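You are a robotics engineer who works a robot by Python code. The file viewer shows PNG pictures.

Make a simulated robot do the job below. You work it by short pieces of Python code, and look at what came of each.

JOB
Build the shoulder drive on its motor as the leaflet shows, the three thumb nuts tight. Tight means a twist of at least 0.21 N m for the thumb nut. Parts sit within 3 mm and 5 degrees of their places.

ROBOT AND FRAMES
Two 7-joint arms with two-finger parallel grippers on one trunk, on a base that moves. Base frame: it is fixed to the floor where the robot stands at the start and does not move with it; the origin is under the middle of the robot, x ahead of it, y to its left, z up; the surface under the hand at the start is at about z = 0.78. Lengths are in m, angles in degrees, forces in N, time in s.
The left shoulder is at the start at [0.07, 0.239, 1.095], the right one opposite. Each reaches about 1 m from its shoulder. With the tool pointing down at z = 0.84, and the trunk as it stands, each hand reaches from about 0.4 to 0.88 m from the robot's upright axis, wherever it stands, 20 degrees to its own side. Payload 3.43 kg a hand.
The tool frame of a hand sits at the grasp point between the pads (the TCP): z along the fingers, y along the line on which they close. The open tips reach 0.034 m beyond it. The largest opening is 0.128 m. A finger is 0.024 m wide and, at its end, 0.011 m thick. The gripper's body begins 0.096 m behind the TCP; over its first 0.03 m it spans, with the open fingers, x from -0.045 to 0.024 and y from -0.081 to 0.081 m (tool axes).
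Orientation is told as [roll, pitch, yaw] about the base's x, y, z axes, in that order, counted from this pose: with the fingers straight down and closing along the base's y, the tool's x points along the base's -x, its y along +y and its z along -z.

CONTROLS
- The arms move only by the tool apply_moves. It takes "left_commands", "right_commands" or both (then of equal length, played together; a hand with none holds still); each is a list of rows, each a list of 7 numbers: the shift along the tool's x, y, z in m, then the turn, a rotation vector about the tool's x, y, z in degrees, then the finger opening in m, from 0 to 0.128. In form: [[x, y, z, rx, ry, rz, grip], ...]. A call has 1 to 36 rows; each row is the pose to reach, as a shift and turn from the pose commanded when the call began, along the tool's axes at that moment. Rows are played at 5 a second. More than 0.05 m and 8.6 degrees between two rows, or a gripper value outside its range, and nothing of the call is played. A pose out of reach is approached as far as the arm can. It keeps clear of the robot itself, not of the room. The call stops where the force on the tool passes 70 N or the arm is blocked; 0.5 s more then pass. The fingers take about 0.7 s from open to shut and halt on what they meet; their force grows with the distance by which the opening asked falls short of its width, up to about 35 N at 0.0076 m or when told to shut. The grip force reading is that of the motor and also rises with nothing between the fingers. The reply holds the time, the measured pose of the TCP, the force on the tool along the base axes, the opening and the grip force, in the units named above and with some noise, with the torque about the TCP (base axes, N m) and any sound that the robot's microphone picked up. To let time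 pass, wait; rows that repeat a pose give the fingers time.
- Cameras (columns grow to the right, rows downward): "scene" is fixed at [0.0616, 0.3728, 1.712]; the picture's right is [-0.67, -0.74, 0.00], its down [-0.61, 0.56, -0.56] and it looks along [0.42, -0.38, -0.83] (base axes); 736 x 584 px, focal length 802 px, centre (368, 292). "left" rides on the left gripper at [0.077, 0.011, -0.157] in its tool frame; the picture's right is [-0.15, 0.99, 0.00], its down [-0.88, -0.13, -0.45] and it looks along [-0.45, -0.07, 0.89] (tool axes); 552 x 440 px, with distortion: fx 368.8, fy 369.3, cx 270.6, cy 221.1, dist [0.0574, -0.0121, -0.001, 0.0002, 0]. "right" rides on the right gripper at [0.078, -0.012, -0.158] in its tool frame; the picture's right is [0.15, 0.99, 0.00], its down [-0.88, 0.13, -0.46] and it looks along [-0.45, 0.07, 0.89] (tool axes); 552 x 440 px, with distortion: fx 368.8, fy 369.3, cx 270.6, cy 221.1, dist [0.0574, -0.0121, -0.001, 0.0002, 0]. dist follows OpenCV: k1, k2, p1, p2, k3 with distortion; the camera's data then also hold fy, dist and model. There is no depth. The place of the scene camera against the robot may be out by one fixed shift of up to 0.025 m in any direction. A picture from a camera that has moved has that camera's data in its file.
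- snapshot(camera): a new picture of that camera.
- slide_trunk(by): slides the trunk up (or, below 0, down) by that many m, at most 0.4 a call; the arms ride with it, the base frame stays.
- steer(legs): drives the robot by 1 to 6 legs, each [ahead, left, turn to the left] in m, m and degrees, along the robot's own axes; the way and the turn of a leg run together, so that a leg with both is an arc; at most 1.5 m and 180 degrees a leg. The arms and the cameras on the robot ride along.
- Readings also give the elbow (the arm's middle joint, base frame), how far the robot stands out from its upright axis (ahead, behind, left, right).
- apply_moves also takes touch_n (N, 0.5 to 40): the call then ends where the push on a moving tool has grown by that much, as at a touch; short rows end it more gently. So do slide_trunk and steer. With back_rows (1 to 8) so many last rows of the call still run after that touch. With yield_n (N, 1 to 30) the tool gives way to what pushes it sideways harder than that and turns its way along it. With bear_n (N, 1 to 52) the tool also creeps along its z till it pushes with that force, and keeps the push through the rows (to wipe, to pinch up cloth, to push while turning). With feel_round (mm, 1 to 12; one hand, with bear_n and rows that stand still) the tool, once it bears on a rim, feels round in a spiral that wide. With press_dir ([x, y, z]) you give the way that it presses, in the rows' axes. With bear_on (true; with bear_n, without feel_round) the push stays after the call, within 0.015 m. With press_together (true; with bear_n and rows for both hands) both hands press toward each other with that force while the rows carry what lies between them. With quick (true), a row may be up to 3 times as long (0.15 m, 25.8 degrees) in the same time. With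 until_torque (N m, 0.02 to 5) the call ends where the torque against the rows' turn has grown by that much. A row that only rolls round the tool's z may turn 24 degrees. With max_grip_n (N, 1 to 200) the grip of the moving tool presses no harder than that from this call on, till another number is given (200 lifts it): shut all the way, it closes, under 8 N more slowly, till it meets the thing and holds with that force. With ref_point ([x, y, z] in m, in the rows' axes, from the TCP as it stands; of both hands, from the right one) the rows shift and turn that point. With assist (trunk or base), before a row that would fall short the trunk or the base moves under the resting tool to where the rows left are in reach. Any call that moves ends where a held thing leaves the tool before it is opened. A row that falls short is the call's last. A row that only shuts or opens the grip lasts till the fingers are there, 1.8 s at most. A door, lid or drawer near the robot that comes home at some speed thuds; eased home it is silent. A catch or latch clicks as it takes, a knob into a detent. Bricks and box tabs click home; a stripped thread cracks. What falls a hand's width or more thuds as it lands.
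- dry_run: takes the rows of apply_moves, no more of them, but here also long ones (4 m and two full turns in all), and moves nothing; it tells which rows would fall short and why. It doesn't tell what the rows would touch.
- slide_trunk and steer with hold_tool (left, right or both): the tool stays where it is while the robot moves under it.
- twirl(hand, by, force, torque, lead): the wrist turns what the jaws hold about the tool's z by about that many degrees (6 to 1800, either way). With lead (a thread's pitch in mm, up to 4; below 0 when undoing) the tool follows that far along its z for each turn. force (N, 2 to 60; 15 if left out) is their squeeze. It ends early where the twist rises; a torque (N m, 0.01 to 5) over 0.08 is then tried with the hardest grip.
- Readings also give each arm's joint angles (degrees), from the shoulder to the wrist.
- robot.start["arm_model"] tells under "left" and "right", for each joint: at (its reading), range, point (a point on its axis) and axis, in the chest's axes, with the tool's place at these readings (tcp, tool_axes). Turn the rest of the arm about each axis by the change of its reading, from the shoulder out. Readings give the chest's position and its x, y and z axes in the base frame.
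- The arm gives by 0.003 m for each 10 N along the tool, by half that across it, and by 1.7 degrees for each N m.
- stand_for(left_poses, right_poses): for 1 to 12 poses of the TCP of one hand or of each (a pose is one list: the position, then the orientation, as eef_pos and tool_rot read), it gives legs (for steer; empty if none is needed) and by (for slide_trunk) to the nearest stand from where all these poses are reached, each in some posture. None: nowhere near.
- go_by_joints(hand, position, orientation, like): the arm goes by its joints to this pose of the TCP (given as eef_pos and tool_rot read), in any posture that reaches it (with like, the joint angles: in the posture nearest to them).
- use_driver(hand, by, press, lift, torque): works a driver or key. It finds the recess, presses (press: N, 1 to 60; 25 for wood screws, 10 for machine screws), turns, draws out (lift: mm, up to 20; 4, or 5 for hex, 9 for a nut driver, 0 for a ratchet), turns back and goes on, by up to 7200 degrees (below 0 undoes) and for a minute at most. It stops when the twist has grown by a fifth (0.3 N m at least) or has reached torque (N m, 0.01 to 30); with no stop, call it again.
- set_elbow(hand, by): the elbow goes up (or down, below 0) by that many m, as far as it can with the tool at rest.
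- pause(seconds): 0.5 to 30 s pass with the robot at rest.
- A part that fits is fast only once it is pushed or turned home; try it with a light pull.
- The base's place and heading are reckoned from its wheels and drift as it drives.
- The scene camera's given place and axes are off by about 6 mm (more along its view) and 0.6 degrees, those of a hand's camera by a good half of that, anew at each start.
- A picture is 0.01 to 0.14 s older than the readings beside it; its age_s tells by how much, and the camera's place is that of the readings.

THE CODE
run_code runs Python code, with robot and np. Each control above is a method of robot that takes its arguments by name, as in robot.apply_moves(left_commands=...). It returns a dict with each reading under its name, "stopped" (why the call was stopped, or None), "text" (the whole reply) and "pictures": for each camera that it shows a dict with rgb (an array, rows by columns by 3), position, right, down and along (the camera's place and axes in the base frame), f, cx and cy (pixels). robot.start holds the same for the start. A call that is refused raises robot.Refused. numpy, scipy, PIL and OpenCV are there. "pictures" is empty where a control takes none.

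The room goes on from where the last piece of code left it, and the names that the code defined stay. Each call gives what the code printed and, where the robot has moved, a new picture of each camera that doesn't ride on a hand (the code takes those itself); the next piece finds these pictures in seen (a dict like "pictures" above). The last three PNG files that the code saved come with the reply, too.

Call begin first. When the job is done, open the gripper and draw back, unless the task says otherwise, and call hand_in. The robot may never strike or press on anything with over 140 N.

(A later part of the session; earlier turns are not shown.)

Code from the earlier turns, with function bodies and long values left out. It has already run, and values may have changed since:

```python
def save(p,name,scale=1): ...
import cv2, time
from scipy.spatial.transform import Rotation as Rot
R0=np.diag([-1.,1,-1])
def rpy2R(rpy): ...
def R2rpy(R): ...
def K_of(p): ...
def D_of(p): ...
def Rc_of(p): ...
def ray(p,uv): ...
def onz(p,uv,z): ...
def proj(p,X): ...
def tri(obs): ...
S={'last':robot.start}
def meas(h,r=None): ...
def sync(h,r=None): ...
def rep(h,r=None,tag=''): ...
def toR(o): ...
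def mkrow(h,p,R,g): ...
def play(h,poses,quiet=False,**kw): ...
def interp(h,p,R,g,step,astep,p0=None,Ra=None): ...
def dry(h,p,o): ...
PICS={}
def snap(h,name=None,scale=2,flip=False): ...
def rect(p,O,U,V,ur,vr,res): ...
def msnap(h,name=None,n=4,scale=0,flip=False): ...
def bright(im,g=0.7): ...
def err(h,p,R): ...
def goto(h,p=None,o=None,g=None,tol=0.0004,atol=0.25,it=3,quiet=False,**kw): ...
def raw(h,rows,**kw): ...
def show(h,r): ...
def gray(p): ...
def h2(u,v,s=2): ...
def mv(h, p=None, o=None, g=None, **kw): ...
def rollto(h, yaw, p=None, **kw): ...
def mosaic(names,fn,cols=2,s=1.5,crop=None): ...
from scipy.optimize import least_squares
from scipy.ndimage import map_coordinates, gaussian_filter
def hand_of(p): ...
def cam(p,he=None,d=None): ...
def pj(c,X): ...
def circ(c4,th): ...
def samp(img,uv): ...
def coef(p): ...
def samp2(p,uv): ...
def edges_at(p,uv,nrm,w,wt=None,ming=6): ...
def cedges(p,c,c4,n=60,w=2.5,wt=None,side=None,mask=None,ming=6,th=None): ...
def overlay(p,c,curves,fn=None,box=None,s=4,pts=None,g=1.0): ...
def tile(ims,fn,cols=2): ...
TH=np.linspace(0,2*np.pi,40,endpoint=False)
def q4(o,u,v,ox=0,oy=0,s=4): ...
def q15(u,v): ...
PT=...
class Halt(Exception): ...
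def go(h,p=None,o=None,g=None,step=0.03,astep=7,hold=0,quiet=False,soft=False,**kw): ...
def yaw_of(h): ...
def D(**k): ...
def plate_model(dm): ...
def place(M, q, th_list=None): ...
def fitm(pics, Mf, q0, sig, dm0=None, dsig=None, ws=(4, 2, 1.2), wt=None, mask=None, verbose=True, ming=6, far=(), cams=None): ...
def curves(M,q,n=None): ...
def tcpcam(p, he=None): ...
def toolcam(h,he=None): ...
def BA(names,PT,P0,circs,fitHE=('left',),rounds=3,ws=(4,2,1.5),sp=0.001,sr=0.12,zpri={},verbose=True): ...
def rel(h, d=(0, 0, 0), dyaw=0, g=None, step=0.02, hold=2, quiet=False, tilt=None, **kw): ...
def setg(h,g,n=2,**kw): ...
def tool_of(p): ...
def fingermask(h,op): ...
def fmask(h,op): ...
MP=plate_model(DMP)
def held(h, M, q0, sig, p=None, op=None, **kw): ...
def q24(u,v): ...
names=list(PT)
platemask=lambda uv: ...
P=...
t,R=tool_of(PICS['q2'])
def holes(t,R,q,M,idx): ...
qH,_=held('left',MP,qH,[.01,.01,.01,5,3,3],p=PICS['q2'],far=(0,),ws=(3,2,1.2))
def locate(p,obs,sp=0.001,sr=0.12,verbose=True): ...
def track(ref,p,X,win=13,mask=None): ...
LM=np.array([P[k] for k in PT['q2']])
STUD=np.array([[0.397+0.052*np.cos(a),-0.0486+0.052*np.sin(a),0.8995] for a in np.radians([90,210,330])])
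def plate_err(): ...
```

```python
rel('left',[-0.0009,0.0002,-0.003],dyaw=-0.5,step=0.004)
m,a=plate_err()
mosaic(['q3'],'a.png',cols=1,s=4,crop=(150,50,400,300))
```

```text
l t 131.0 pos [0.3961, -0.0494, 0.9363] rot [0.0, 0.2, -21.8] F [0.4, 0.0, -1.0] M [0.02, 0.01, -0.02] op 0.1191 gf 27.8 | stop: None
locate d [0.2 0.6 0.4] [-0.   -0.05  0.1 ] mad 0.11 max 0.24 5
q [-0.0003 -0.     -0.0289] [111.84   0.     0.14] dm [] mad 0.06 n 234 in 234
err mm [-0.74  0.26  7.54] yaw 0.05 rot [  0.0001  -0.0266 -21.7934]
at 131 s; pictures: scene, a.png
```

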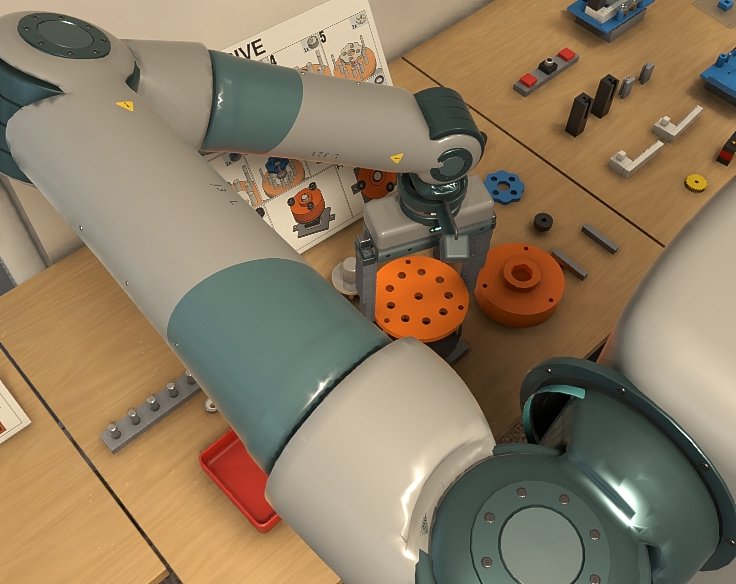

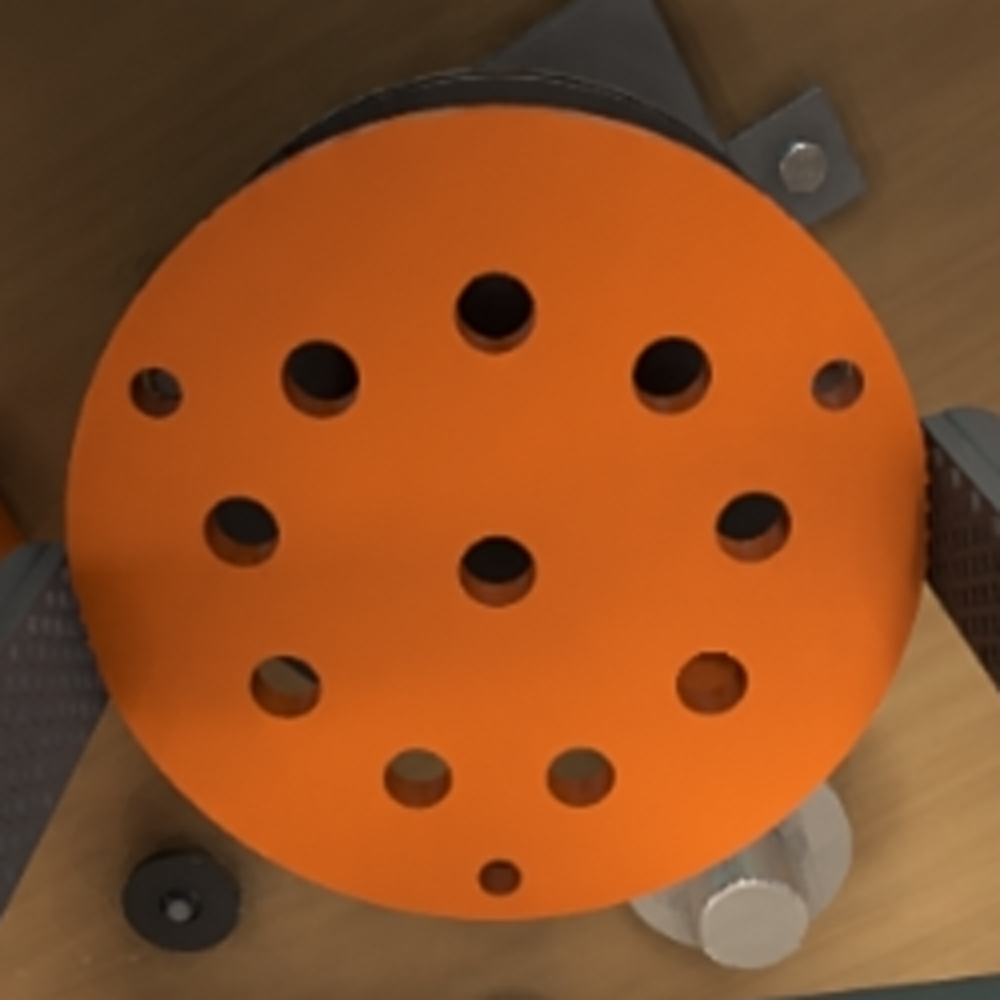

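```python
rel('left',[0.0004,-0.0001,-0.001],step=0.004)
r=rel('left',[0,0,-0.010],step=0.001,hold=1,touch_n=3.5)
m,a=plate_err()
mosaic(['q3'],'a.png',cols=1,s=4,crop=(150,50,400,300))
```

```text
l t 131.7 pos [0.3965, -0.049, 0.9356] rot [0.0, 0.2, -21.8] F [0.2, -0.2, -1.0] M [0.01, 0.02, 0.01] op 0.1191 gf 27.5 | stop: None
 l t 134.1 pos [0.3976, -0.0477, 0.9251] rot [0.0, 0.2, -21.8] F [-0.6, 0.6, -1.0] M [0.0, 0.02, 0.0] op 0.1191 gf 27.0 | stop: None
locate d [ 0.3  0.6 -0.8] [0.01 0.01 0.04] mad 0.16 max 0.45 5
q [-0.0003 -0.     -0.0289] [111.86   0.01   0.17] dm [] mad 0.07 n 227 in 221
err mm [ 0.71  0.53 -3.36] yaw 0.04 rot [ -0.006    0.1409 -21.8146]
at 134 s; pictures: scene, a.png
```

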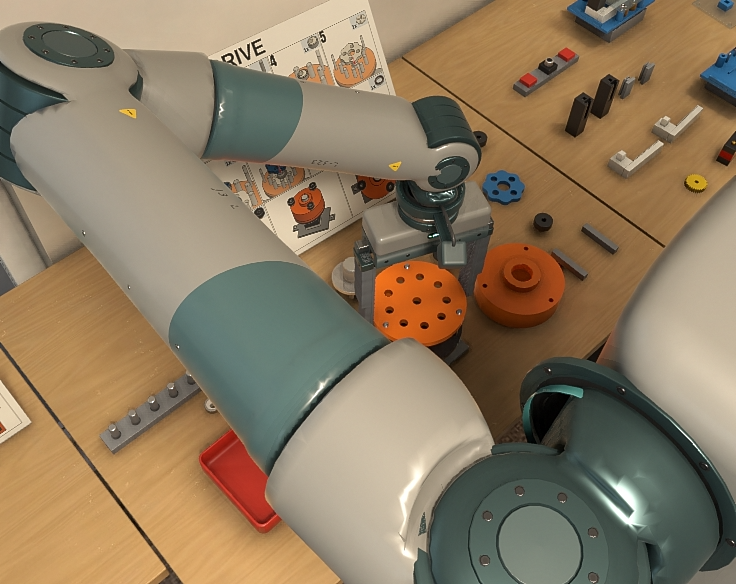

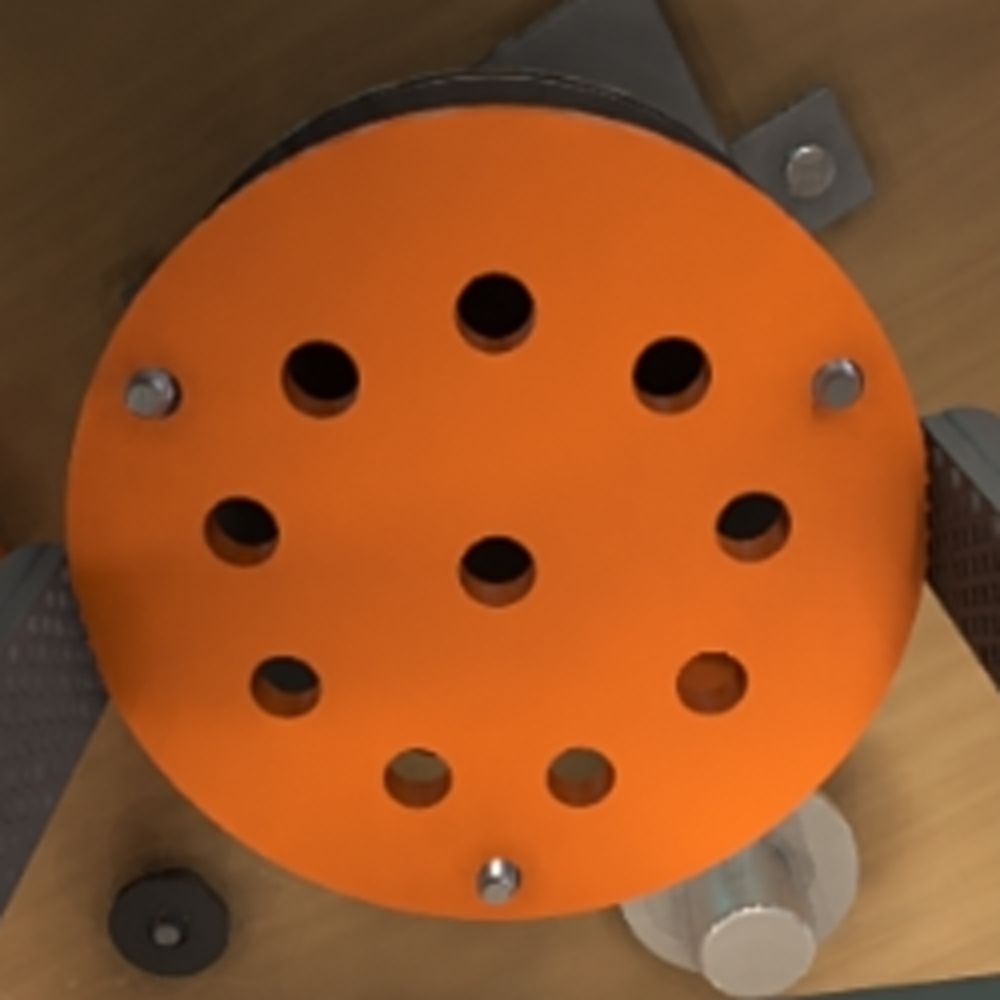

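```python
r=rel('left',[-0.0003,-0.0003,-0.02],step=0.002,hold=1,touch_n=5)
if not r['stopped']: r=rel('left',[0,0,-0.018],step=0.002,hold=1,touch_n=5)
if not r['stopped']: r=rel('left',[0,0,-0.011],step=0.001,hold=1,touch_n=5)
m,a=plate_err()
mosaic(['q3'],'a.png',cols=1,s=4,crop=(150,50,400,300))
```

```text
l t 136.7 pos [0.3957, -0.0495, 0.9059] rot [0.0, 0.2, -21.8] F [0.9, -1.1, -0.5] M [0.01, 0.03, 0.04] op 0.1191 gf 27.2 | stop: None
 l t 138.9 pos [0.3969, -0.049, 0.8872] rot [0.0, 0.3, -21.8] F [-0.5, 1.2, -0.4] M [0.03, 0.0, -0.05] op 0.1191 gf 27.7 | stop: None
 l t 140.9 pos [0.3969, -0.0495, 0.8841] rot [0.0, 0.2, -21.8] F [-2.5, 1.5, -0.4] M [0.01, 0.01, -0.07] op 0.1191 gf 26.9 | stop: stopped in row 8 (left hand): the force on the tool changed by as much as was asked; the commanded pose now lies on the row's line, as far along as the tool got
locate d [ 0.6  0.2 -0.8] [0.09 0.   0.01] mad 0.11 max 0.96 3
q [-0.0003 -0.     -0.0289] [111.85   0.03  -0.23] dm [] mad 0.07 n 219 in 215
err mm [  0.68  -0.14 -44.97] yaw -0.03 rot [  0.0378   0.1295 -21.8783]
at 141 s; pictures: scene, a.png
```

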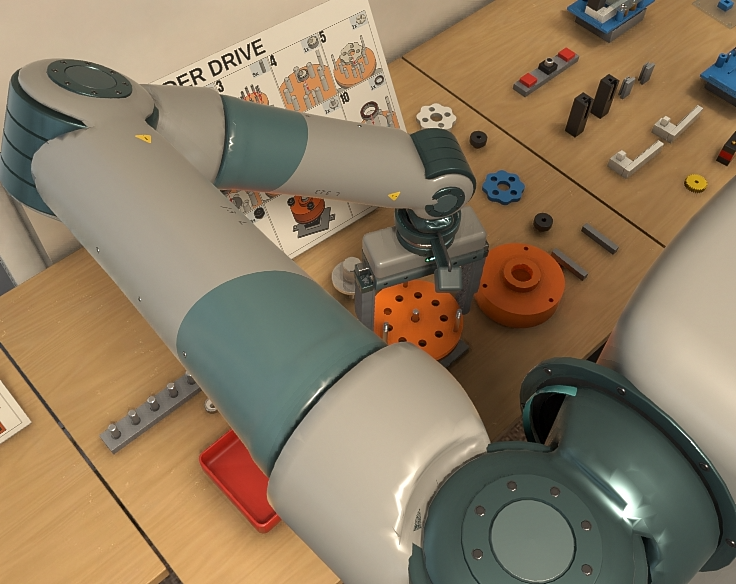

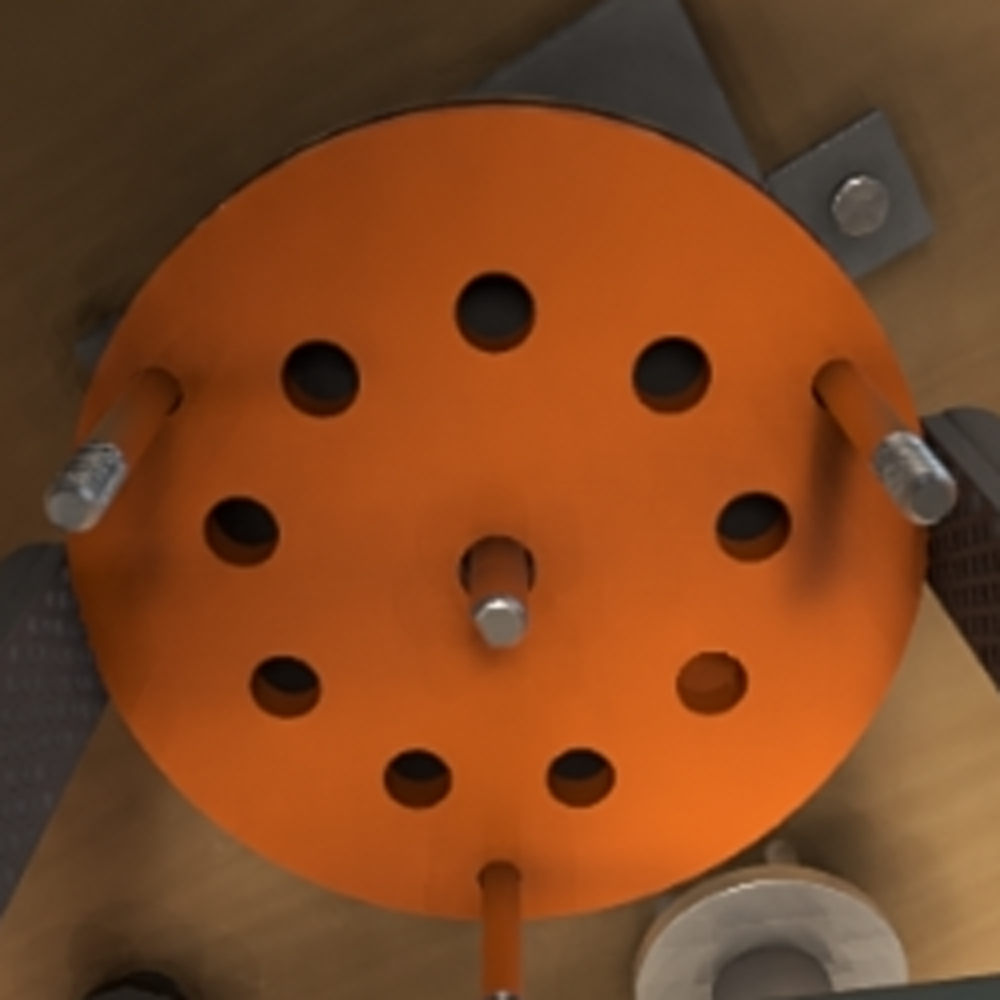

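```python
r=raw('left',[[0,0,0,0,0,0,0.105]]*6,bear_n=4); rep('left')
setg('left',0.128)
p=msnap('left','r0')
rel('left',[0,0,0.07],step=0.015)
rollto('left',0,[0.41,-0.0486,0.945]); msnap('left','r1')
rollto('left',70,[0.40,-0.035,0.945]); msnap('left','r2')
for n in ['r0','r1','r2']:
    q,_=fitm([PICS[n]],MP,[0.397,-0.0486,0.854,90,0,0],[.01,.01,.01,5,2,2],far=(0,),ws=(5,3,2,1.2),mask=fmask('left',0.128))
mosaic(['r1','r2'],'a.png',cols=2,s=3.5,crop=(160,20,390,260))
```

```text
l t 142.3 pos [0.3967, -0.0496, 0.8841] rot [0.0, 0.2, -21.8] F [-1.2, -0.5, 2.2] M [-0.04, 0.02, -0.05] op 0.1191 gf 27.6 | stop: None
 l t 143.6 pos [0.3971, -0.0499, 0.8844] rot [0.0, 0.3, -21.8] F [-0.3, 1.2, 0.3] M [-0.03, 0.04, -0.02] op 0.128 gf 0.0 | stop: None
 l t 145.1 pos [0.397, -0.0489, 0.9531] rot [0.0, 0.2, -21.8] F [0.5, 0.0, -0.5] M [-0.01, -0.02, 0.0] op 0.128 gf 0.0 | stop: None
 l t 146.1 pos [0.4101, -0.0471, 0.9438] rot [-0.3, -0.3, -0.3] F [-0.4, -0.1, -0.8] M [0.03, -0.01, 0.0] op 0.128 gf 0.1 | stop: None
 l t 148.4 pos [0.3995, -0.0366, 0.9456] rot [0.3, -0.2, 70.3] F [0.1, 0.5, 0.4] M [-0.01, -0.03, -0.02] op 0.128 gf 0.1 | stop: None
q [ 0.3971 -0.0493  0.8554] [89.91 -0.06 -0.11] dm [] mad 0.07 n 233 in 226
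q [ 0.3981 -0.0494  0.854 ] [89.91 -0.1  -0.04] dm [] mad 0.08 n 240 in 235
q [ 0.3973 -0.0482  0.8549] [90.06  0.1  -0.07] dm [] mad 0.09 n 237 in 225
at 148 s; pictures: scene, a.png
```

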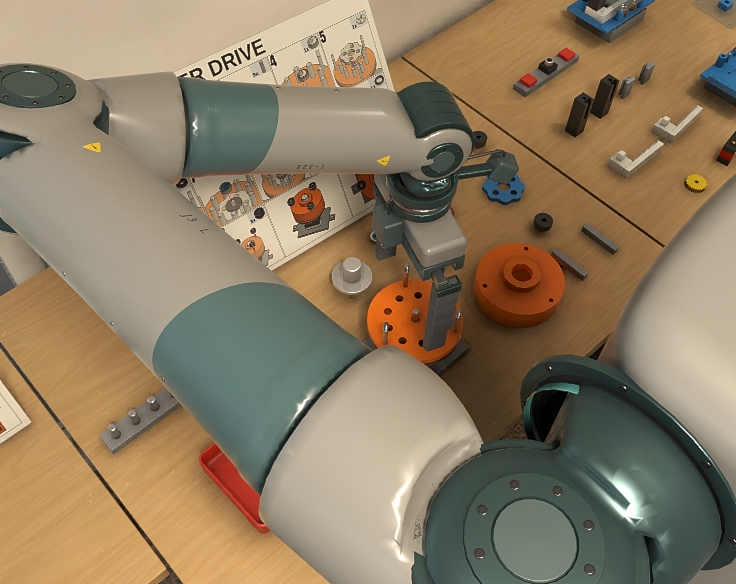

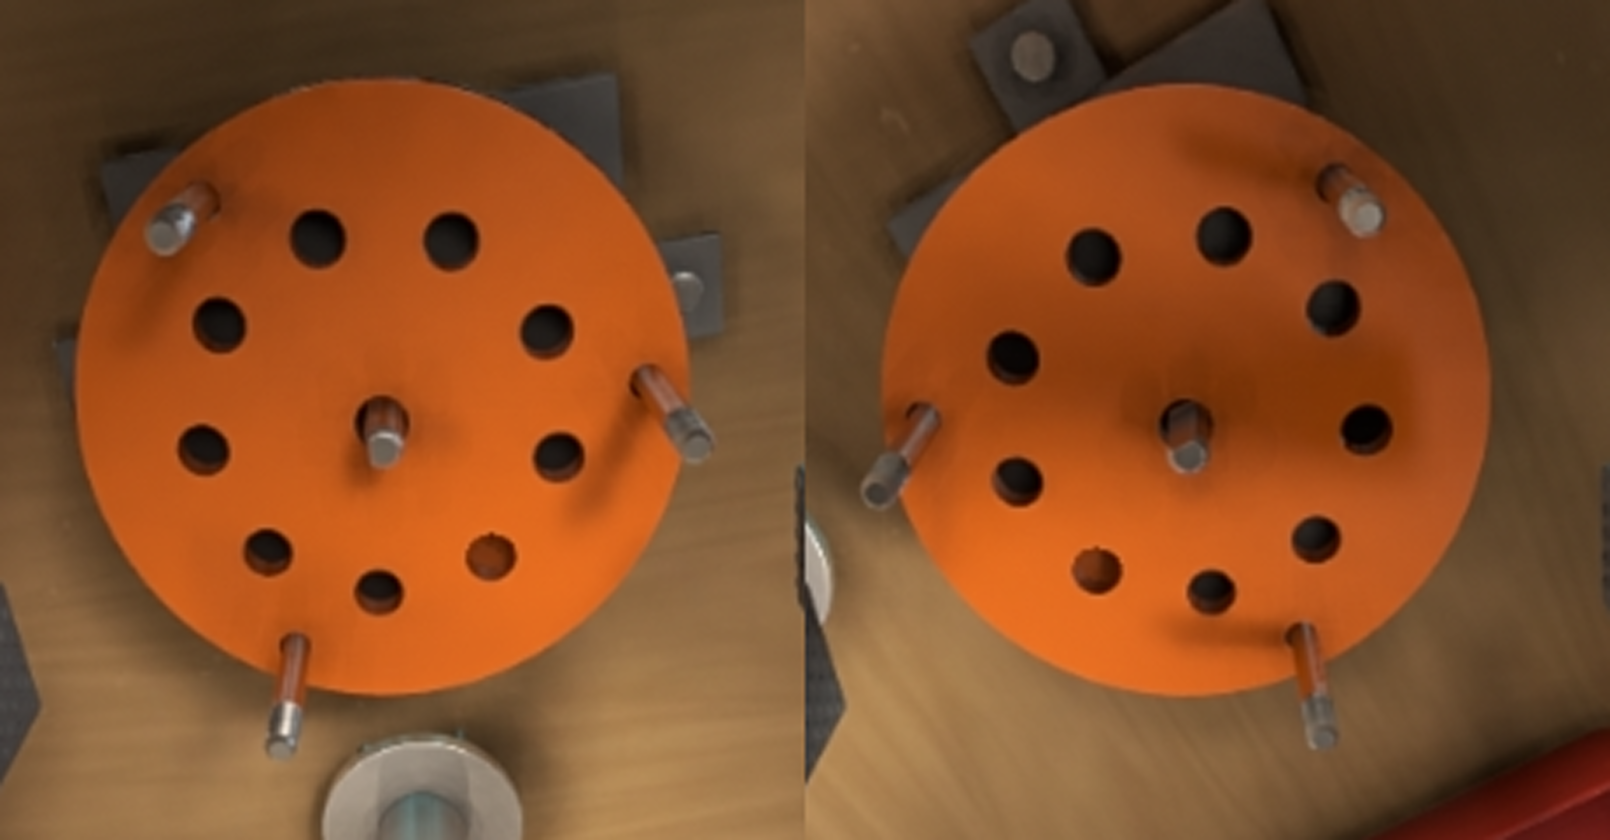

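```python
CM=np.array([0.3972,-0.0488,0.8545])
PIN=[np.array([0.5470,0.0845+0.028*i,0.810]) for i in range(9)]
mv('left',[0.43,0.02,0.96])
rollto('left',90,[0.547,0.0845,0.90],g=0.026)
mv('left',[0.547,0.0845,0.852])
p=msnap('left','k0')
PINM=[(0,0,-0.001,0.005,24,None,'far')]
c=cam(p)
overlay(p,c,[circ([*PIN[i][:2],0.809,0.005],TH[::3]) for i in range(3)],'a.png',box=(200,90,350,250),s=7)
save(p,'b.png',2)
```

```text
l t 149.5 pos [0.4296, 0.0195, 0.96] rot [0.3, -0.1, 70.2] F [0.1, -0.5, 0.1] M [-0.04, -0.03, 0.04] op 0.128 gf 0.1 | stop: None
 l t 151.5 pos [0.549, 0.0849, 0.9023] rot [0.0, -0.2, 90.1] F [-0.8, -0.5, 0.8] M [-0.02, 0.0, 0.0] op 0.0561 gf 0.0 | stop: None
 l t 152.7 pos [0.5465, 0.0828, 0.8515] rot [-0.2, 0.0, 90.1] F [0.1, 0.3, -0.8] M [-0.03, -0.02, 0.03] op 0.0259 gf 0.0 | stop: None
at 153 s; pictures: scene, a.png, b.png
```

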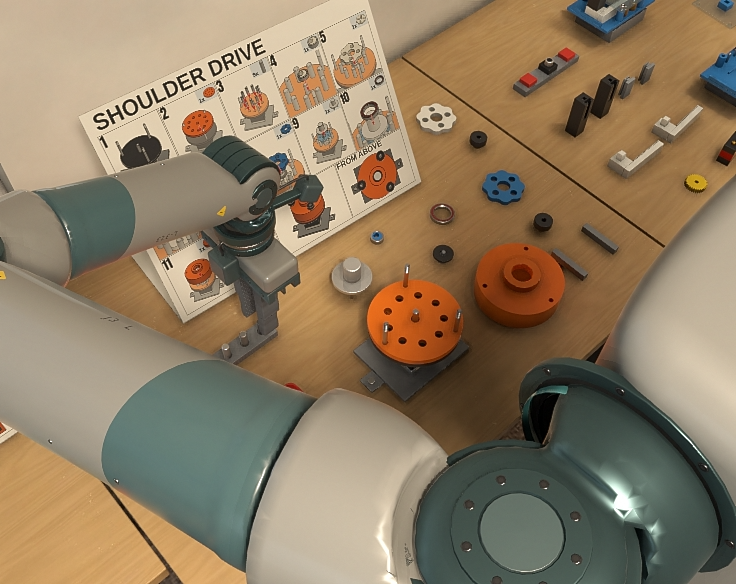

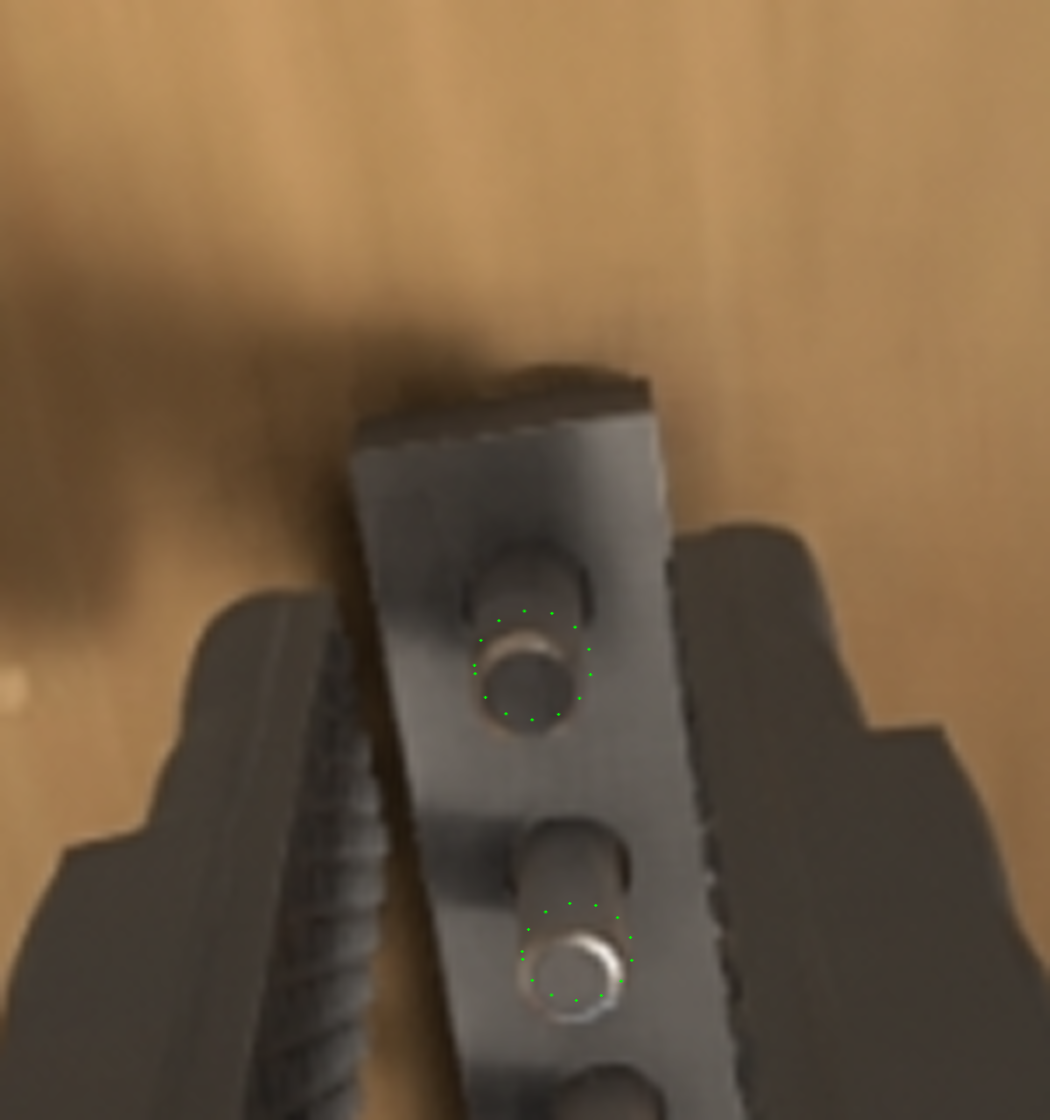

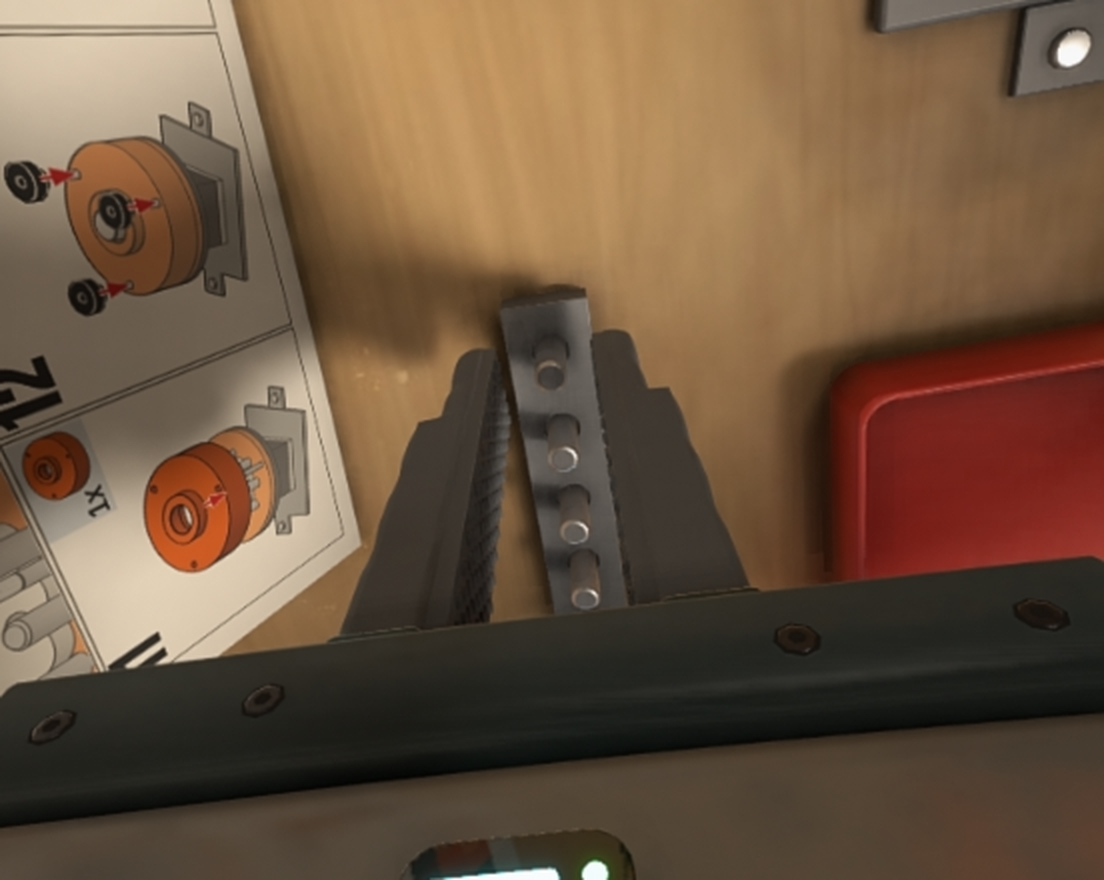

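```python
uv=[q4((200,90),526,685,s=7),q4((200,90),573,977,s=7),h2(575,529),h2(586,597)]
for z in (0.809,0.811,0.813): print(z,onz(c,uv,z)[:,:2].round(4).tolist())
t,R=tool_of(p); X=onz(c,uv[0],0.811); d=X-t; print(d)
rel('left',[d[0],d[1],d[2]+0.034-0.012],step=0.005)
p=msnap('left','k1')
im1=overlay(p,cam(p),[np.array([X])],box=(220,130,330,250),s=7,g=0.7)
setg('left',0.0,n=3,max_grip_n=30)
rel('left',[0,0,0.016],step=0.002)
rel('left',[0,0,0.03],step=0.01)
p=msnap('left','k2')
im2=overlay(p,cam(p),[np.array([X])],box=(220,130,330,250),s=7,g=0.7)
tile([im1,im2],'a.png')
```

```text
0.809 [[0.5478, 0.0862], [0.5477, 0.115], [0.5475, 0.1421], [0.5474, 0.171]]
0.811 [[0.5477, 0.0854], [0.5476, 0.114], [0.5474, 0.1407], [0.5473, 0.1693]]
0.813 [[0.5476, 0.0846], [0.5475, 0.1129], [0.5473, 0.1394], [0.5472, 0.1677]]
[-0.0001  0.0017 -0.0412]
 l t 153.9 pos [0.5463, 0.0871, 0.832] rot [-0.2, 0.0, 90.1] F [0.6, -0.2, -0.1] M [0.02, 0.03, 0.05] op 0.0259 gf 0.0 | stop: None
 l t 155.9 pos [0.5463, 0.0871, 0.832] rot [0.0, -0.3, 90.0] F [-1.1, 0.4, 0.4] M [0.01, 0.01, -0.01] op 0.0087 gf 25.6 | stop: None
 l t 158.5 pos [0.5475, 0.0862, 0.8483] rot [-0.1, -0.1, 90.1] F [0.3, 0.3, -0.1] M [0.0, 0.02, 0.01] op 0.0087 gf 26.0 | stop: None
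 l t 160.2 pos [0.5467, 0.0873, 0.8779] rot [-0.2, 0.0, 90.1] F [0.6, -0.4, 0.6] M [0.03, -0.02, 0.0] op 0.0087 gf 26.0 | stop: None
at 160 s; pictures: scene, a.png
```

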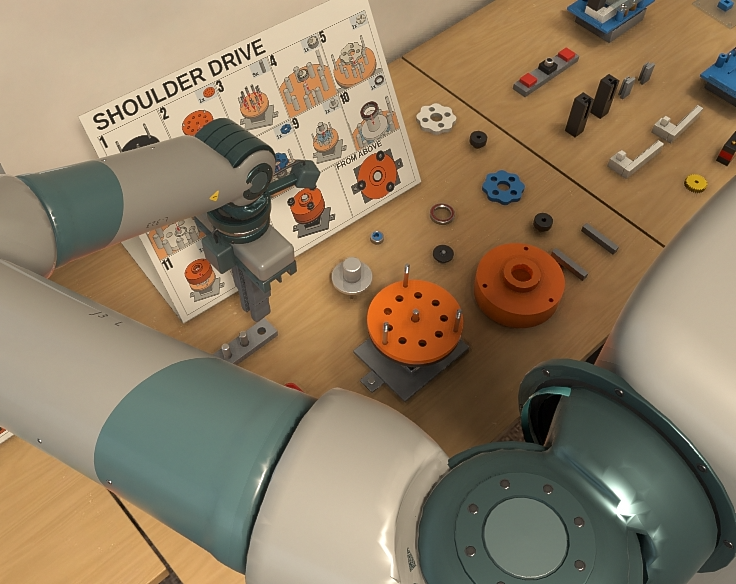

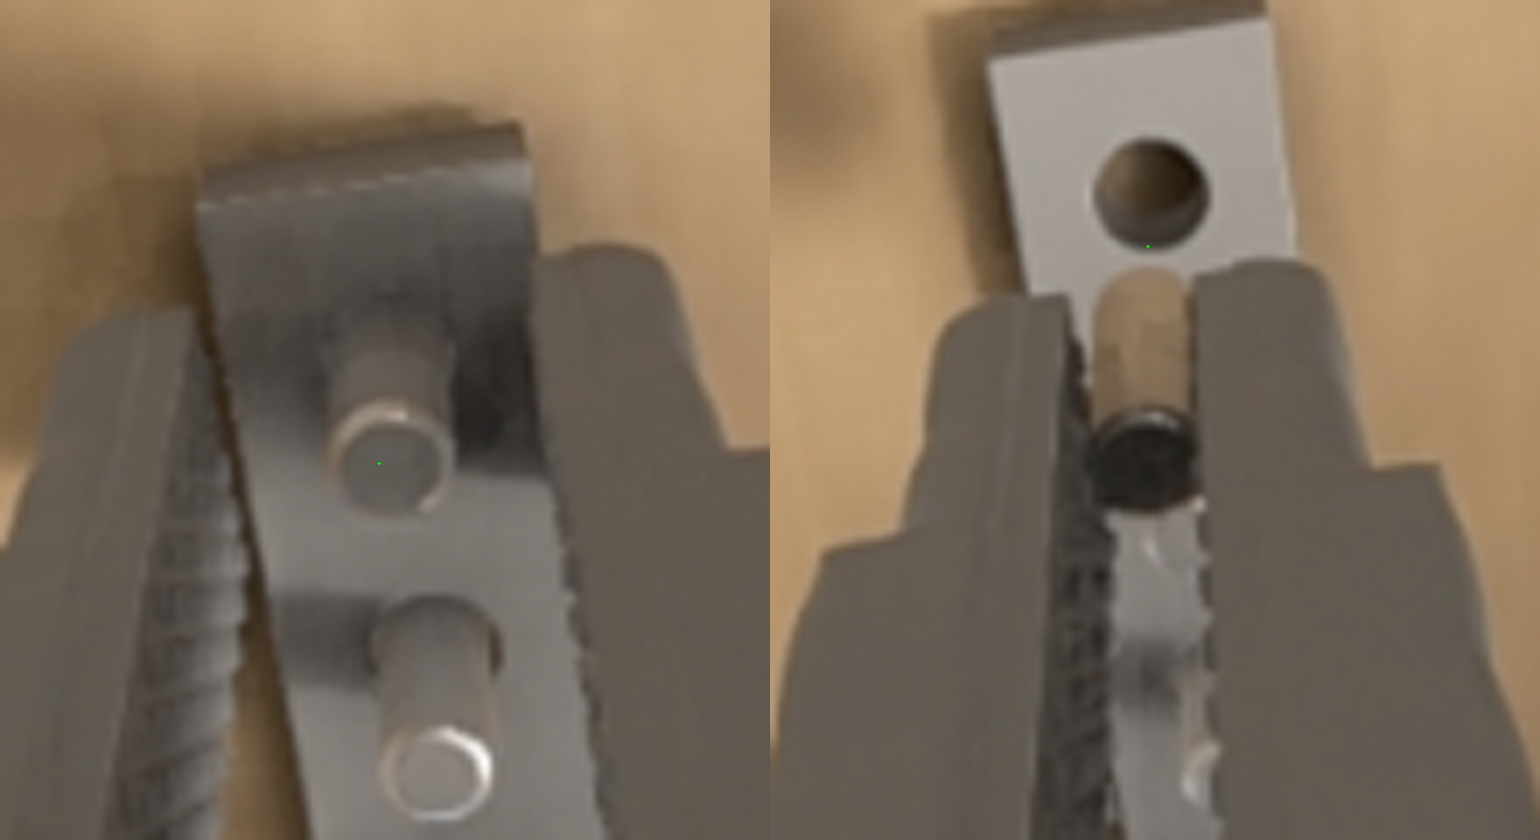

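```python
def toolview(h):
    tc=toolcam(h); c=dict(tc); c['position']=R0@tc['position']; c['Rc']=R0@tc['Rc']
    for k,i in(('right',0),('down',1),('along',2)): c[k]=c['Rc'][:,i]
    return c
TV=toolview('left')
def pin_top(p,ztop,show=None):
    g=gaussian_filter(gray(p).astype(float),2.5); u0=pj(TV,[0,0,ztop])[0]; x0,y0=int(u0[0]),int(u0[1])
    sub=g[y0-9:y0+10,x0-3:x0+4]; j,i=np.unravel_index(sub.argmin(),sub.shape)
    X=onz(TV,(x0-3+i,y0-9+j),ztop)
    M=[(0,0,0,0.0042,32,(0.58,0.58,0.58))]
    q,dm=fitm([p],lambda d:[(0,0,0,d[0],32,(0.58,0.58,0.58))],[X[0],X[1],ztop,0,0,0],[.003,.003,1e-6,1e-3,1e-3,1e-3],[0.0041],[0.0004],ws=(2.5,1.5,1.2),cams=[TV],ming=2)
    if show: overlay(p,TV,[circ([*q[:3],dm[0]],TH[::2])],show,box=(245,150,305,225),s=8,g=0.7)
    return q[:3]
ztop=0.811-0.832
hp=pin_top(PICS['k2'],ztop,'b.png')
print('bottom apex',onz(TV,q4((220,130),373,268,s=7),-0.051)+[0.0047,0,0])
HOLE=lambda phi:CM+0.036*np.array([np.cos(np.radians(phi)),np.sin(np.radians(phi)),0])
filled=[]
def plate_loc(p,op=None,extra=None,verbose=True,skip=()):
    h=hand_of(p); op=S['last'][h+'_opening'] if op is None else op
    p.pop('d',None); c=cam(p); m=fingermask(h,op)
    def block(x,y,z0,z1,r):
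        cv2.fillConvexPoly(m,cv2.convexHull(pj(c,np.vstack([circ([x,y,z,r],TH) for z in(z0,z1)])).astype(np.float32)).round().astype(np.int32),0)
    for f in filled: block(*HOLE(f)[:2],CM[2],0.880,0.0075)
    for s in STUD: block(s[0],s[1],CM[2],0.902,0.0055)
    block(CM[0],CM[1],CM[2],0.875,0.0075)
    t,R=tool_of(p)
    for e in (extra or []): block(t[0],t[1],t[2]+e[0],t[2]+e[1],e[2])
    for e in skip: block(*e)
    mk=lambda uv,p=None: m[np.clip(uv[:,1].round().astype(int),0,439),np.clip(uv[:,0].round().astype(int),0,551)]>0
    M=[(0,0,0,0.06,140,None,'far')]+MP[2:11]
    q,_=fitm([p],M,[*CM,90,0,0],[.002,.002,.0015,0.2,0.15,0.15],ws=(5,3,1.8,1.2),mask=mk,verbose=verbose)
    Rq=Rot.from_rotvec(np.radians([q[4],q[5],0])).as_matrix()@Rot.from_euler('z',q[3]-90,degrees=True).as_matrix()
    pos=CM+Rq.T@(c['position']-q[:3]); p['d']=np.r_[pos-c['position'],Rot.from_matrix(Rq.T).as_rotvec()]
    plate_loc.mask=m
    return tool_of(p)
def inworld(t,R,v): return t+(R@R0.T)@np.array(v)
def pinyaw(phi):
    # closing line radial, turned 7 deg away from the nearest stud
    dd=[(phi-s+180)%360-180 for s in(90,210,330)]; d=min(dd,key=abs); a=phi+(7*np.sign(d) if abs(d)<30 else 0)
    ys=[a-90+180*k for k in(-2,-1,0,1,2)]; return min(ys,key=lambda y:abs(y-60))
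print([(f,pinyaw(f)) for f in range(30,390,40)])
phi=270; yw=pinyaw(phi)
mv('left',[0.53,0.06,0.965])
rollto('left',yw,[*HOLE(phi)[:2],0.965])
mv('left',[*HOLE(phi)[:2],CM[2]+0.052+0.006],step=0.015)
p=msnap('left','k3'); t,R=plate_loc(p,extra=[(-0.054,-0.02,0.0075)])
b=inworld(t,R,[hp[0],hp[1],-0.052]); print('pin bottom - hole',b-HOLE(phi),R2rpy(R))
overlay(p,cam(p),curves(MP,[*CM,90,0,0]),'a.png',box=(130,40,420,300),s=4)
```

```text
q [-0.0015 -0.0008 -0.021 ] [-0.  0.  0.] dm [4.12] mad 0.25 n 24 in 17
bottom apex [-0.0024  0.0005 -0.051 ]
[(30, 120), (70, np.int64(-27)), (110, np.int64(27)), (150, 60), (190, np.int64(93)), (230, np.int64(147)), (270, 0), (310, np.int64(33)), (350, np.int64(87))]
 l t 162.0 pos [0.5305, 0.0601, 0.9645] rot [-0.2, -0.2, 90.1] F [0.5, -0.4, -0.5] M [0.02, 0.02, 0.0] op 0.0087 gf 25.7 | stop: None
 l t 165.6 pos [0.3944, -0.0848, 0.9662] rot [-0.2, -0.2, -0.3] F [0.8, -0.6, 0.1] M [-0.02, 0.0, 0.02] op 0.0087 gf 25.5 | stop: None
 l t 166.9 pos [0.3971, -0.0846, 0.9116] rot [-0.1, 0.1, -0.4] F [0.2, 0.8, 0.6] M [-0.03, 0.01, -0.02] op 0.0087 gf 25.7 | stop: None
q [ 0.3979 -0.0489  0.8555] [89.97  0.02  0.01] dm [] mad 0.05 n 159 in 159
pin bottom - hole [-0.0004 -0.001   0.0041] [-0.1463  0.0353 -0.3161]
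at 167 s; pictures: scene, b.png, a.png
```

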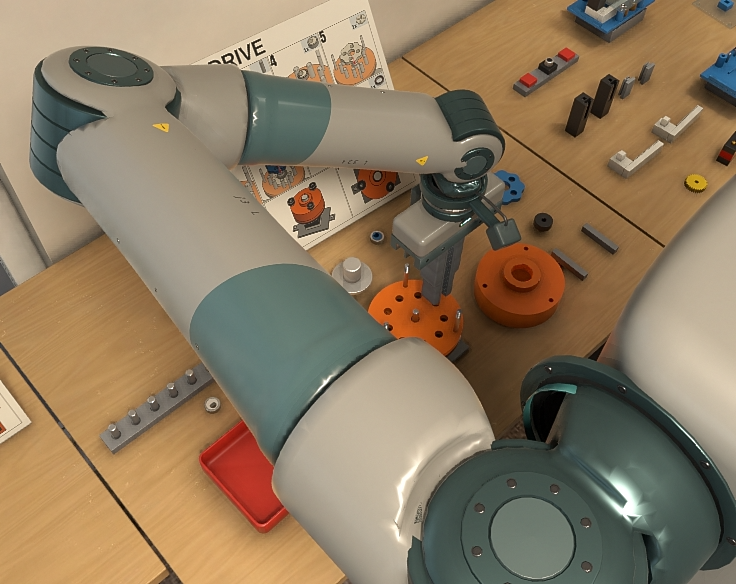

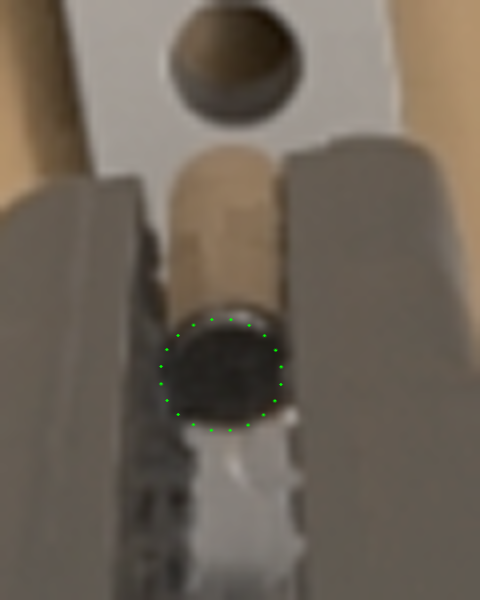

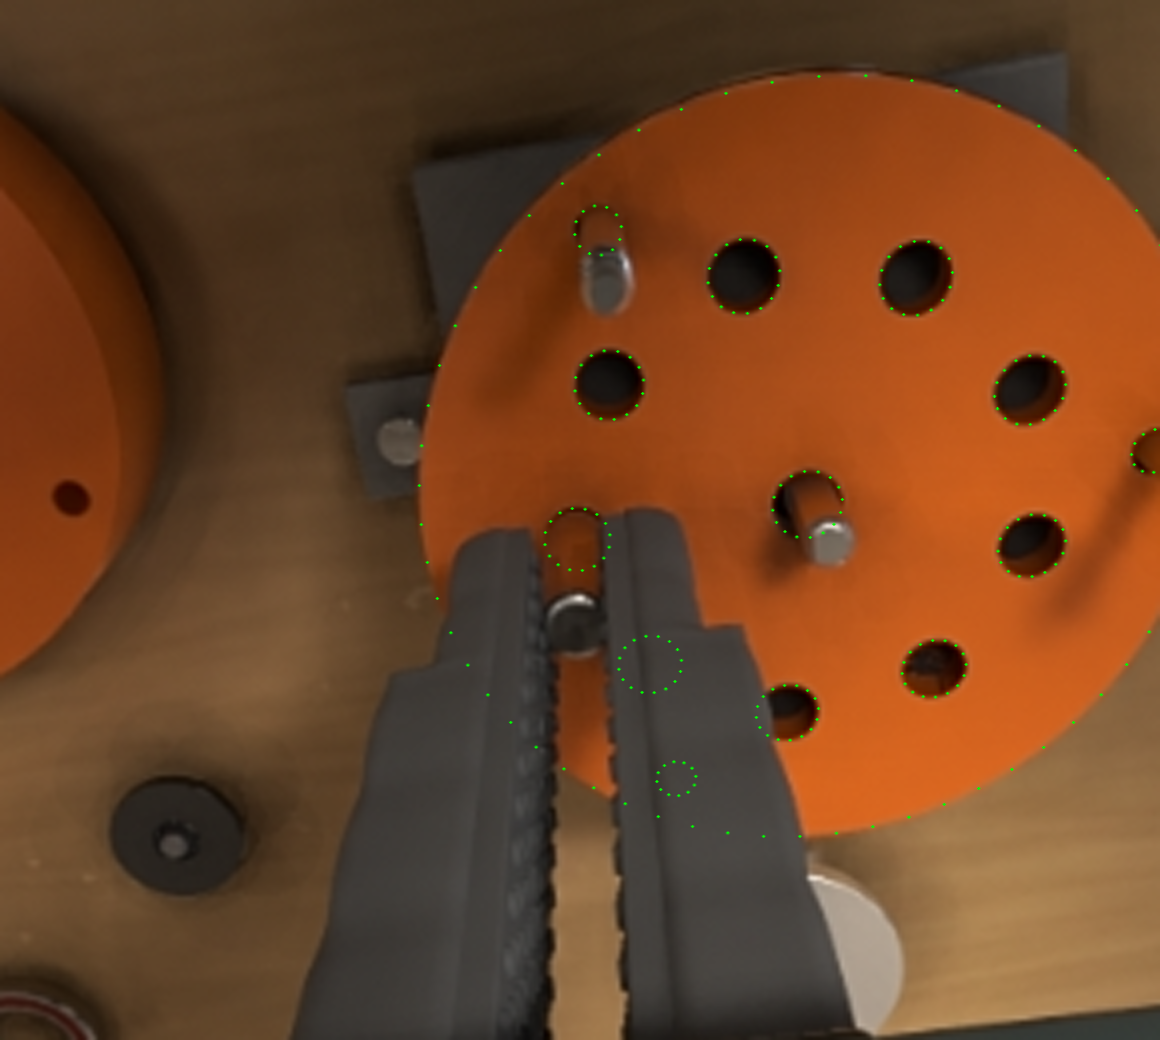

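```python
hp=np.array([-0.0023,0.0002,-0.052])
def pin_err(phi,hp,show=None,n=3,verbose=False):
    p=msnap('left','k3',n=n); t,R=plate_loc(p,extra=[(-0.054,-0.02,0.0075)],verbose=verbose)
    b=inworld(t,R,hp); e=b-HOLE(phi); print('  bottom-hole',np.round(e*1000,2),np.round(R2rpy(R),2),len(fitm.b))
    if show: return e,overlay(p,cam(p),[circ([*HOLE(phi),0.00515],TH[::4])],box=(245,150,305,225),s=10,g=0.7)
    return e
e,im1=pin_err(phi,hp,True)
rel('left',[-e[0],-e[1],-0.001])
e,im2=pin_err(phi,hp,True)
tile([im1,im2],'a.png')
```

```text
bottom-hole [-1.27  0.01  4.08] [-0.14  0.04 -0.32] 159
 l t 168.1 pos [0.3999, -0.0853, 0.9105] rot [-0.2, -0.1, -0.4] F [1.0, -0.4, 0.2] M [0.01, -0.04, -0.03] op 0.0087 gf 26.3 | stop: None
  bottom-hole [-0.08 -0.05  3.2 ] [-0.3  -0.11 -0.31] 162
at 168 s; pictures: scene, a.png
```

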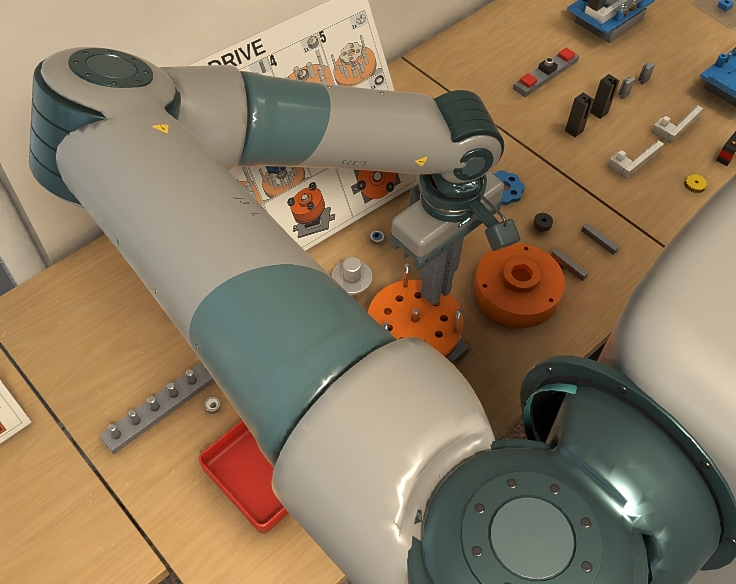

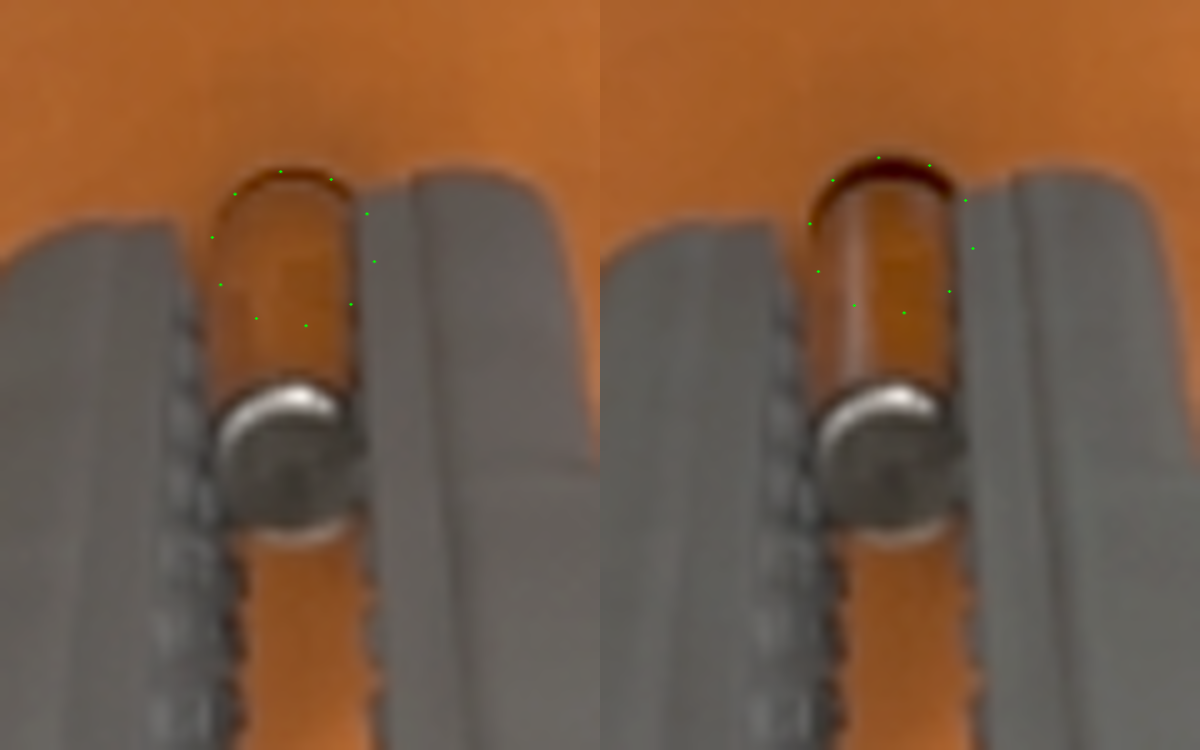

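```python
r=rel('left',[0,0,-0.014],step=0.001,hold=1,touch_n=5)
e,im1=pin_err(phi,hp,True)
r=robot.pause(seconds=0.6);S['last']=r;print(r['left_mean force'])
tile([im1],'a.png',cols=1)
```

```text
l t 169.5 pos [0.3991, -0.0858, 0.9091] rot [0.0, 0.2, -0.5] F [-0.7, 1.0, 0.5] M [0.03, 0.03, 0.02] op 0.0087 gf 25.7 | stop: stopped in row 4 (left hand): the force on the tool changed by as much as was asked; the commanded pose now lies on the row's line, as far along as the tool got
  bottom-hole [-0.24 -0.46  2.32] [-0.03  0.16 -0.3 ] 161
[-0.42, 0.52, 0.58]
at 170 s; pictures: scene, a.png
```

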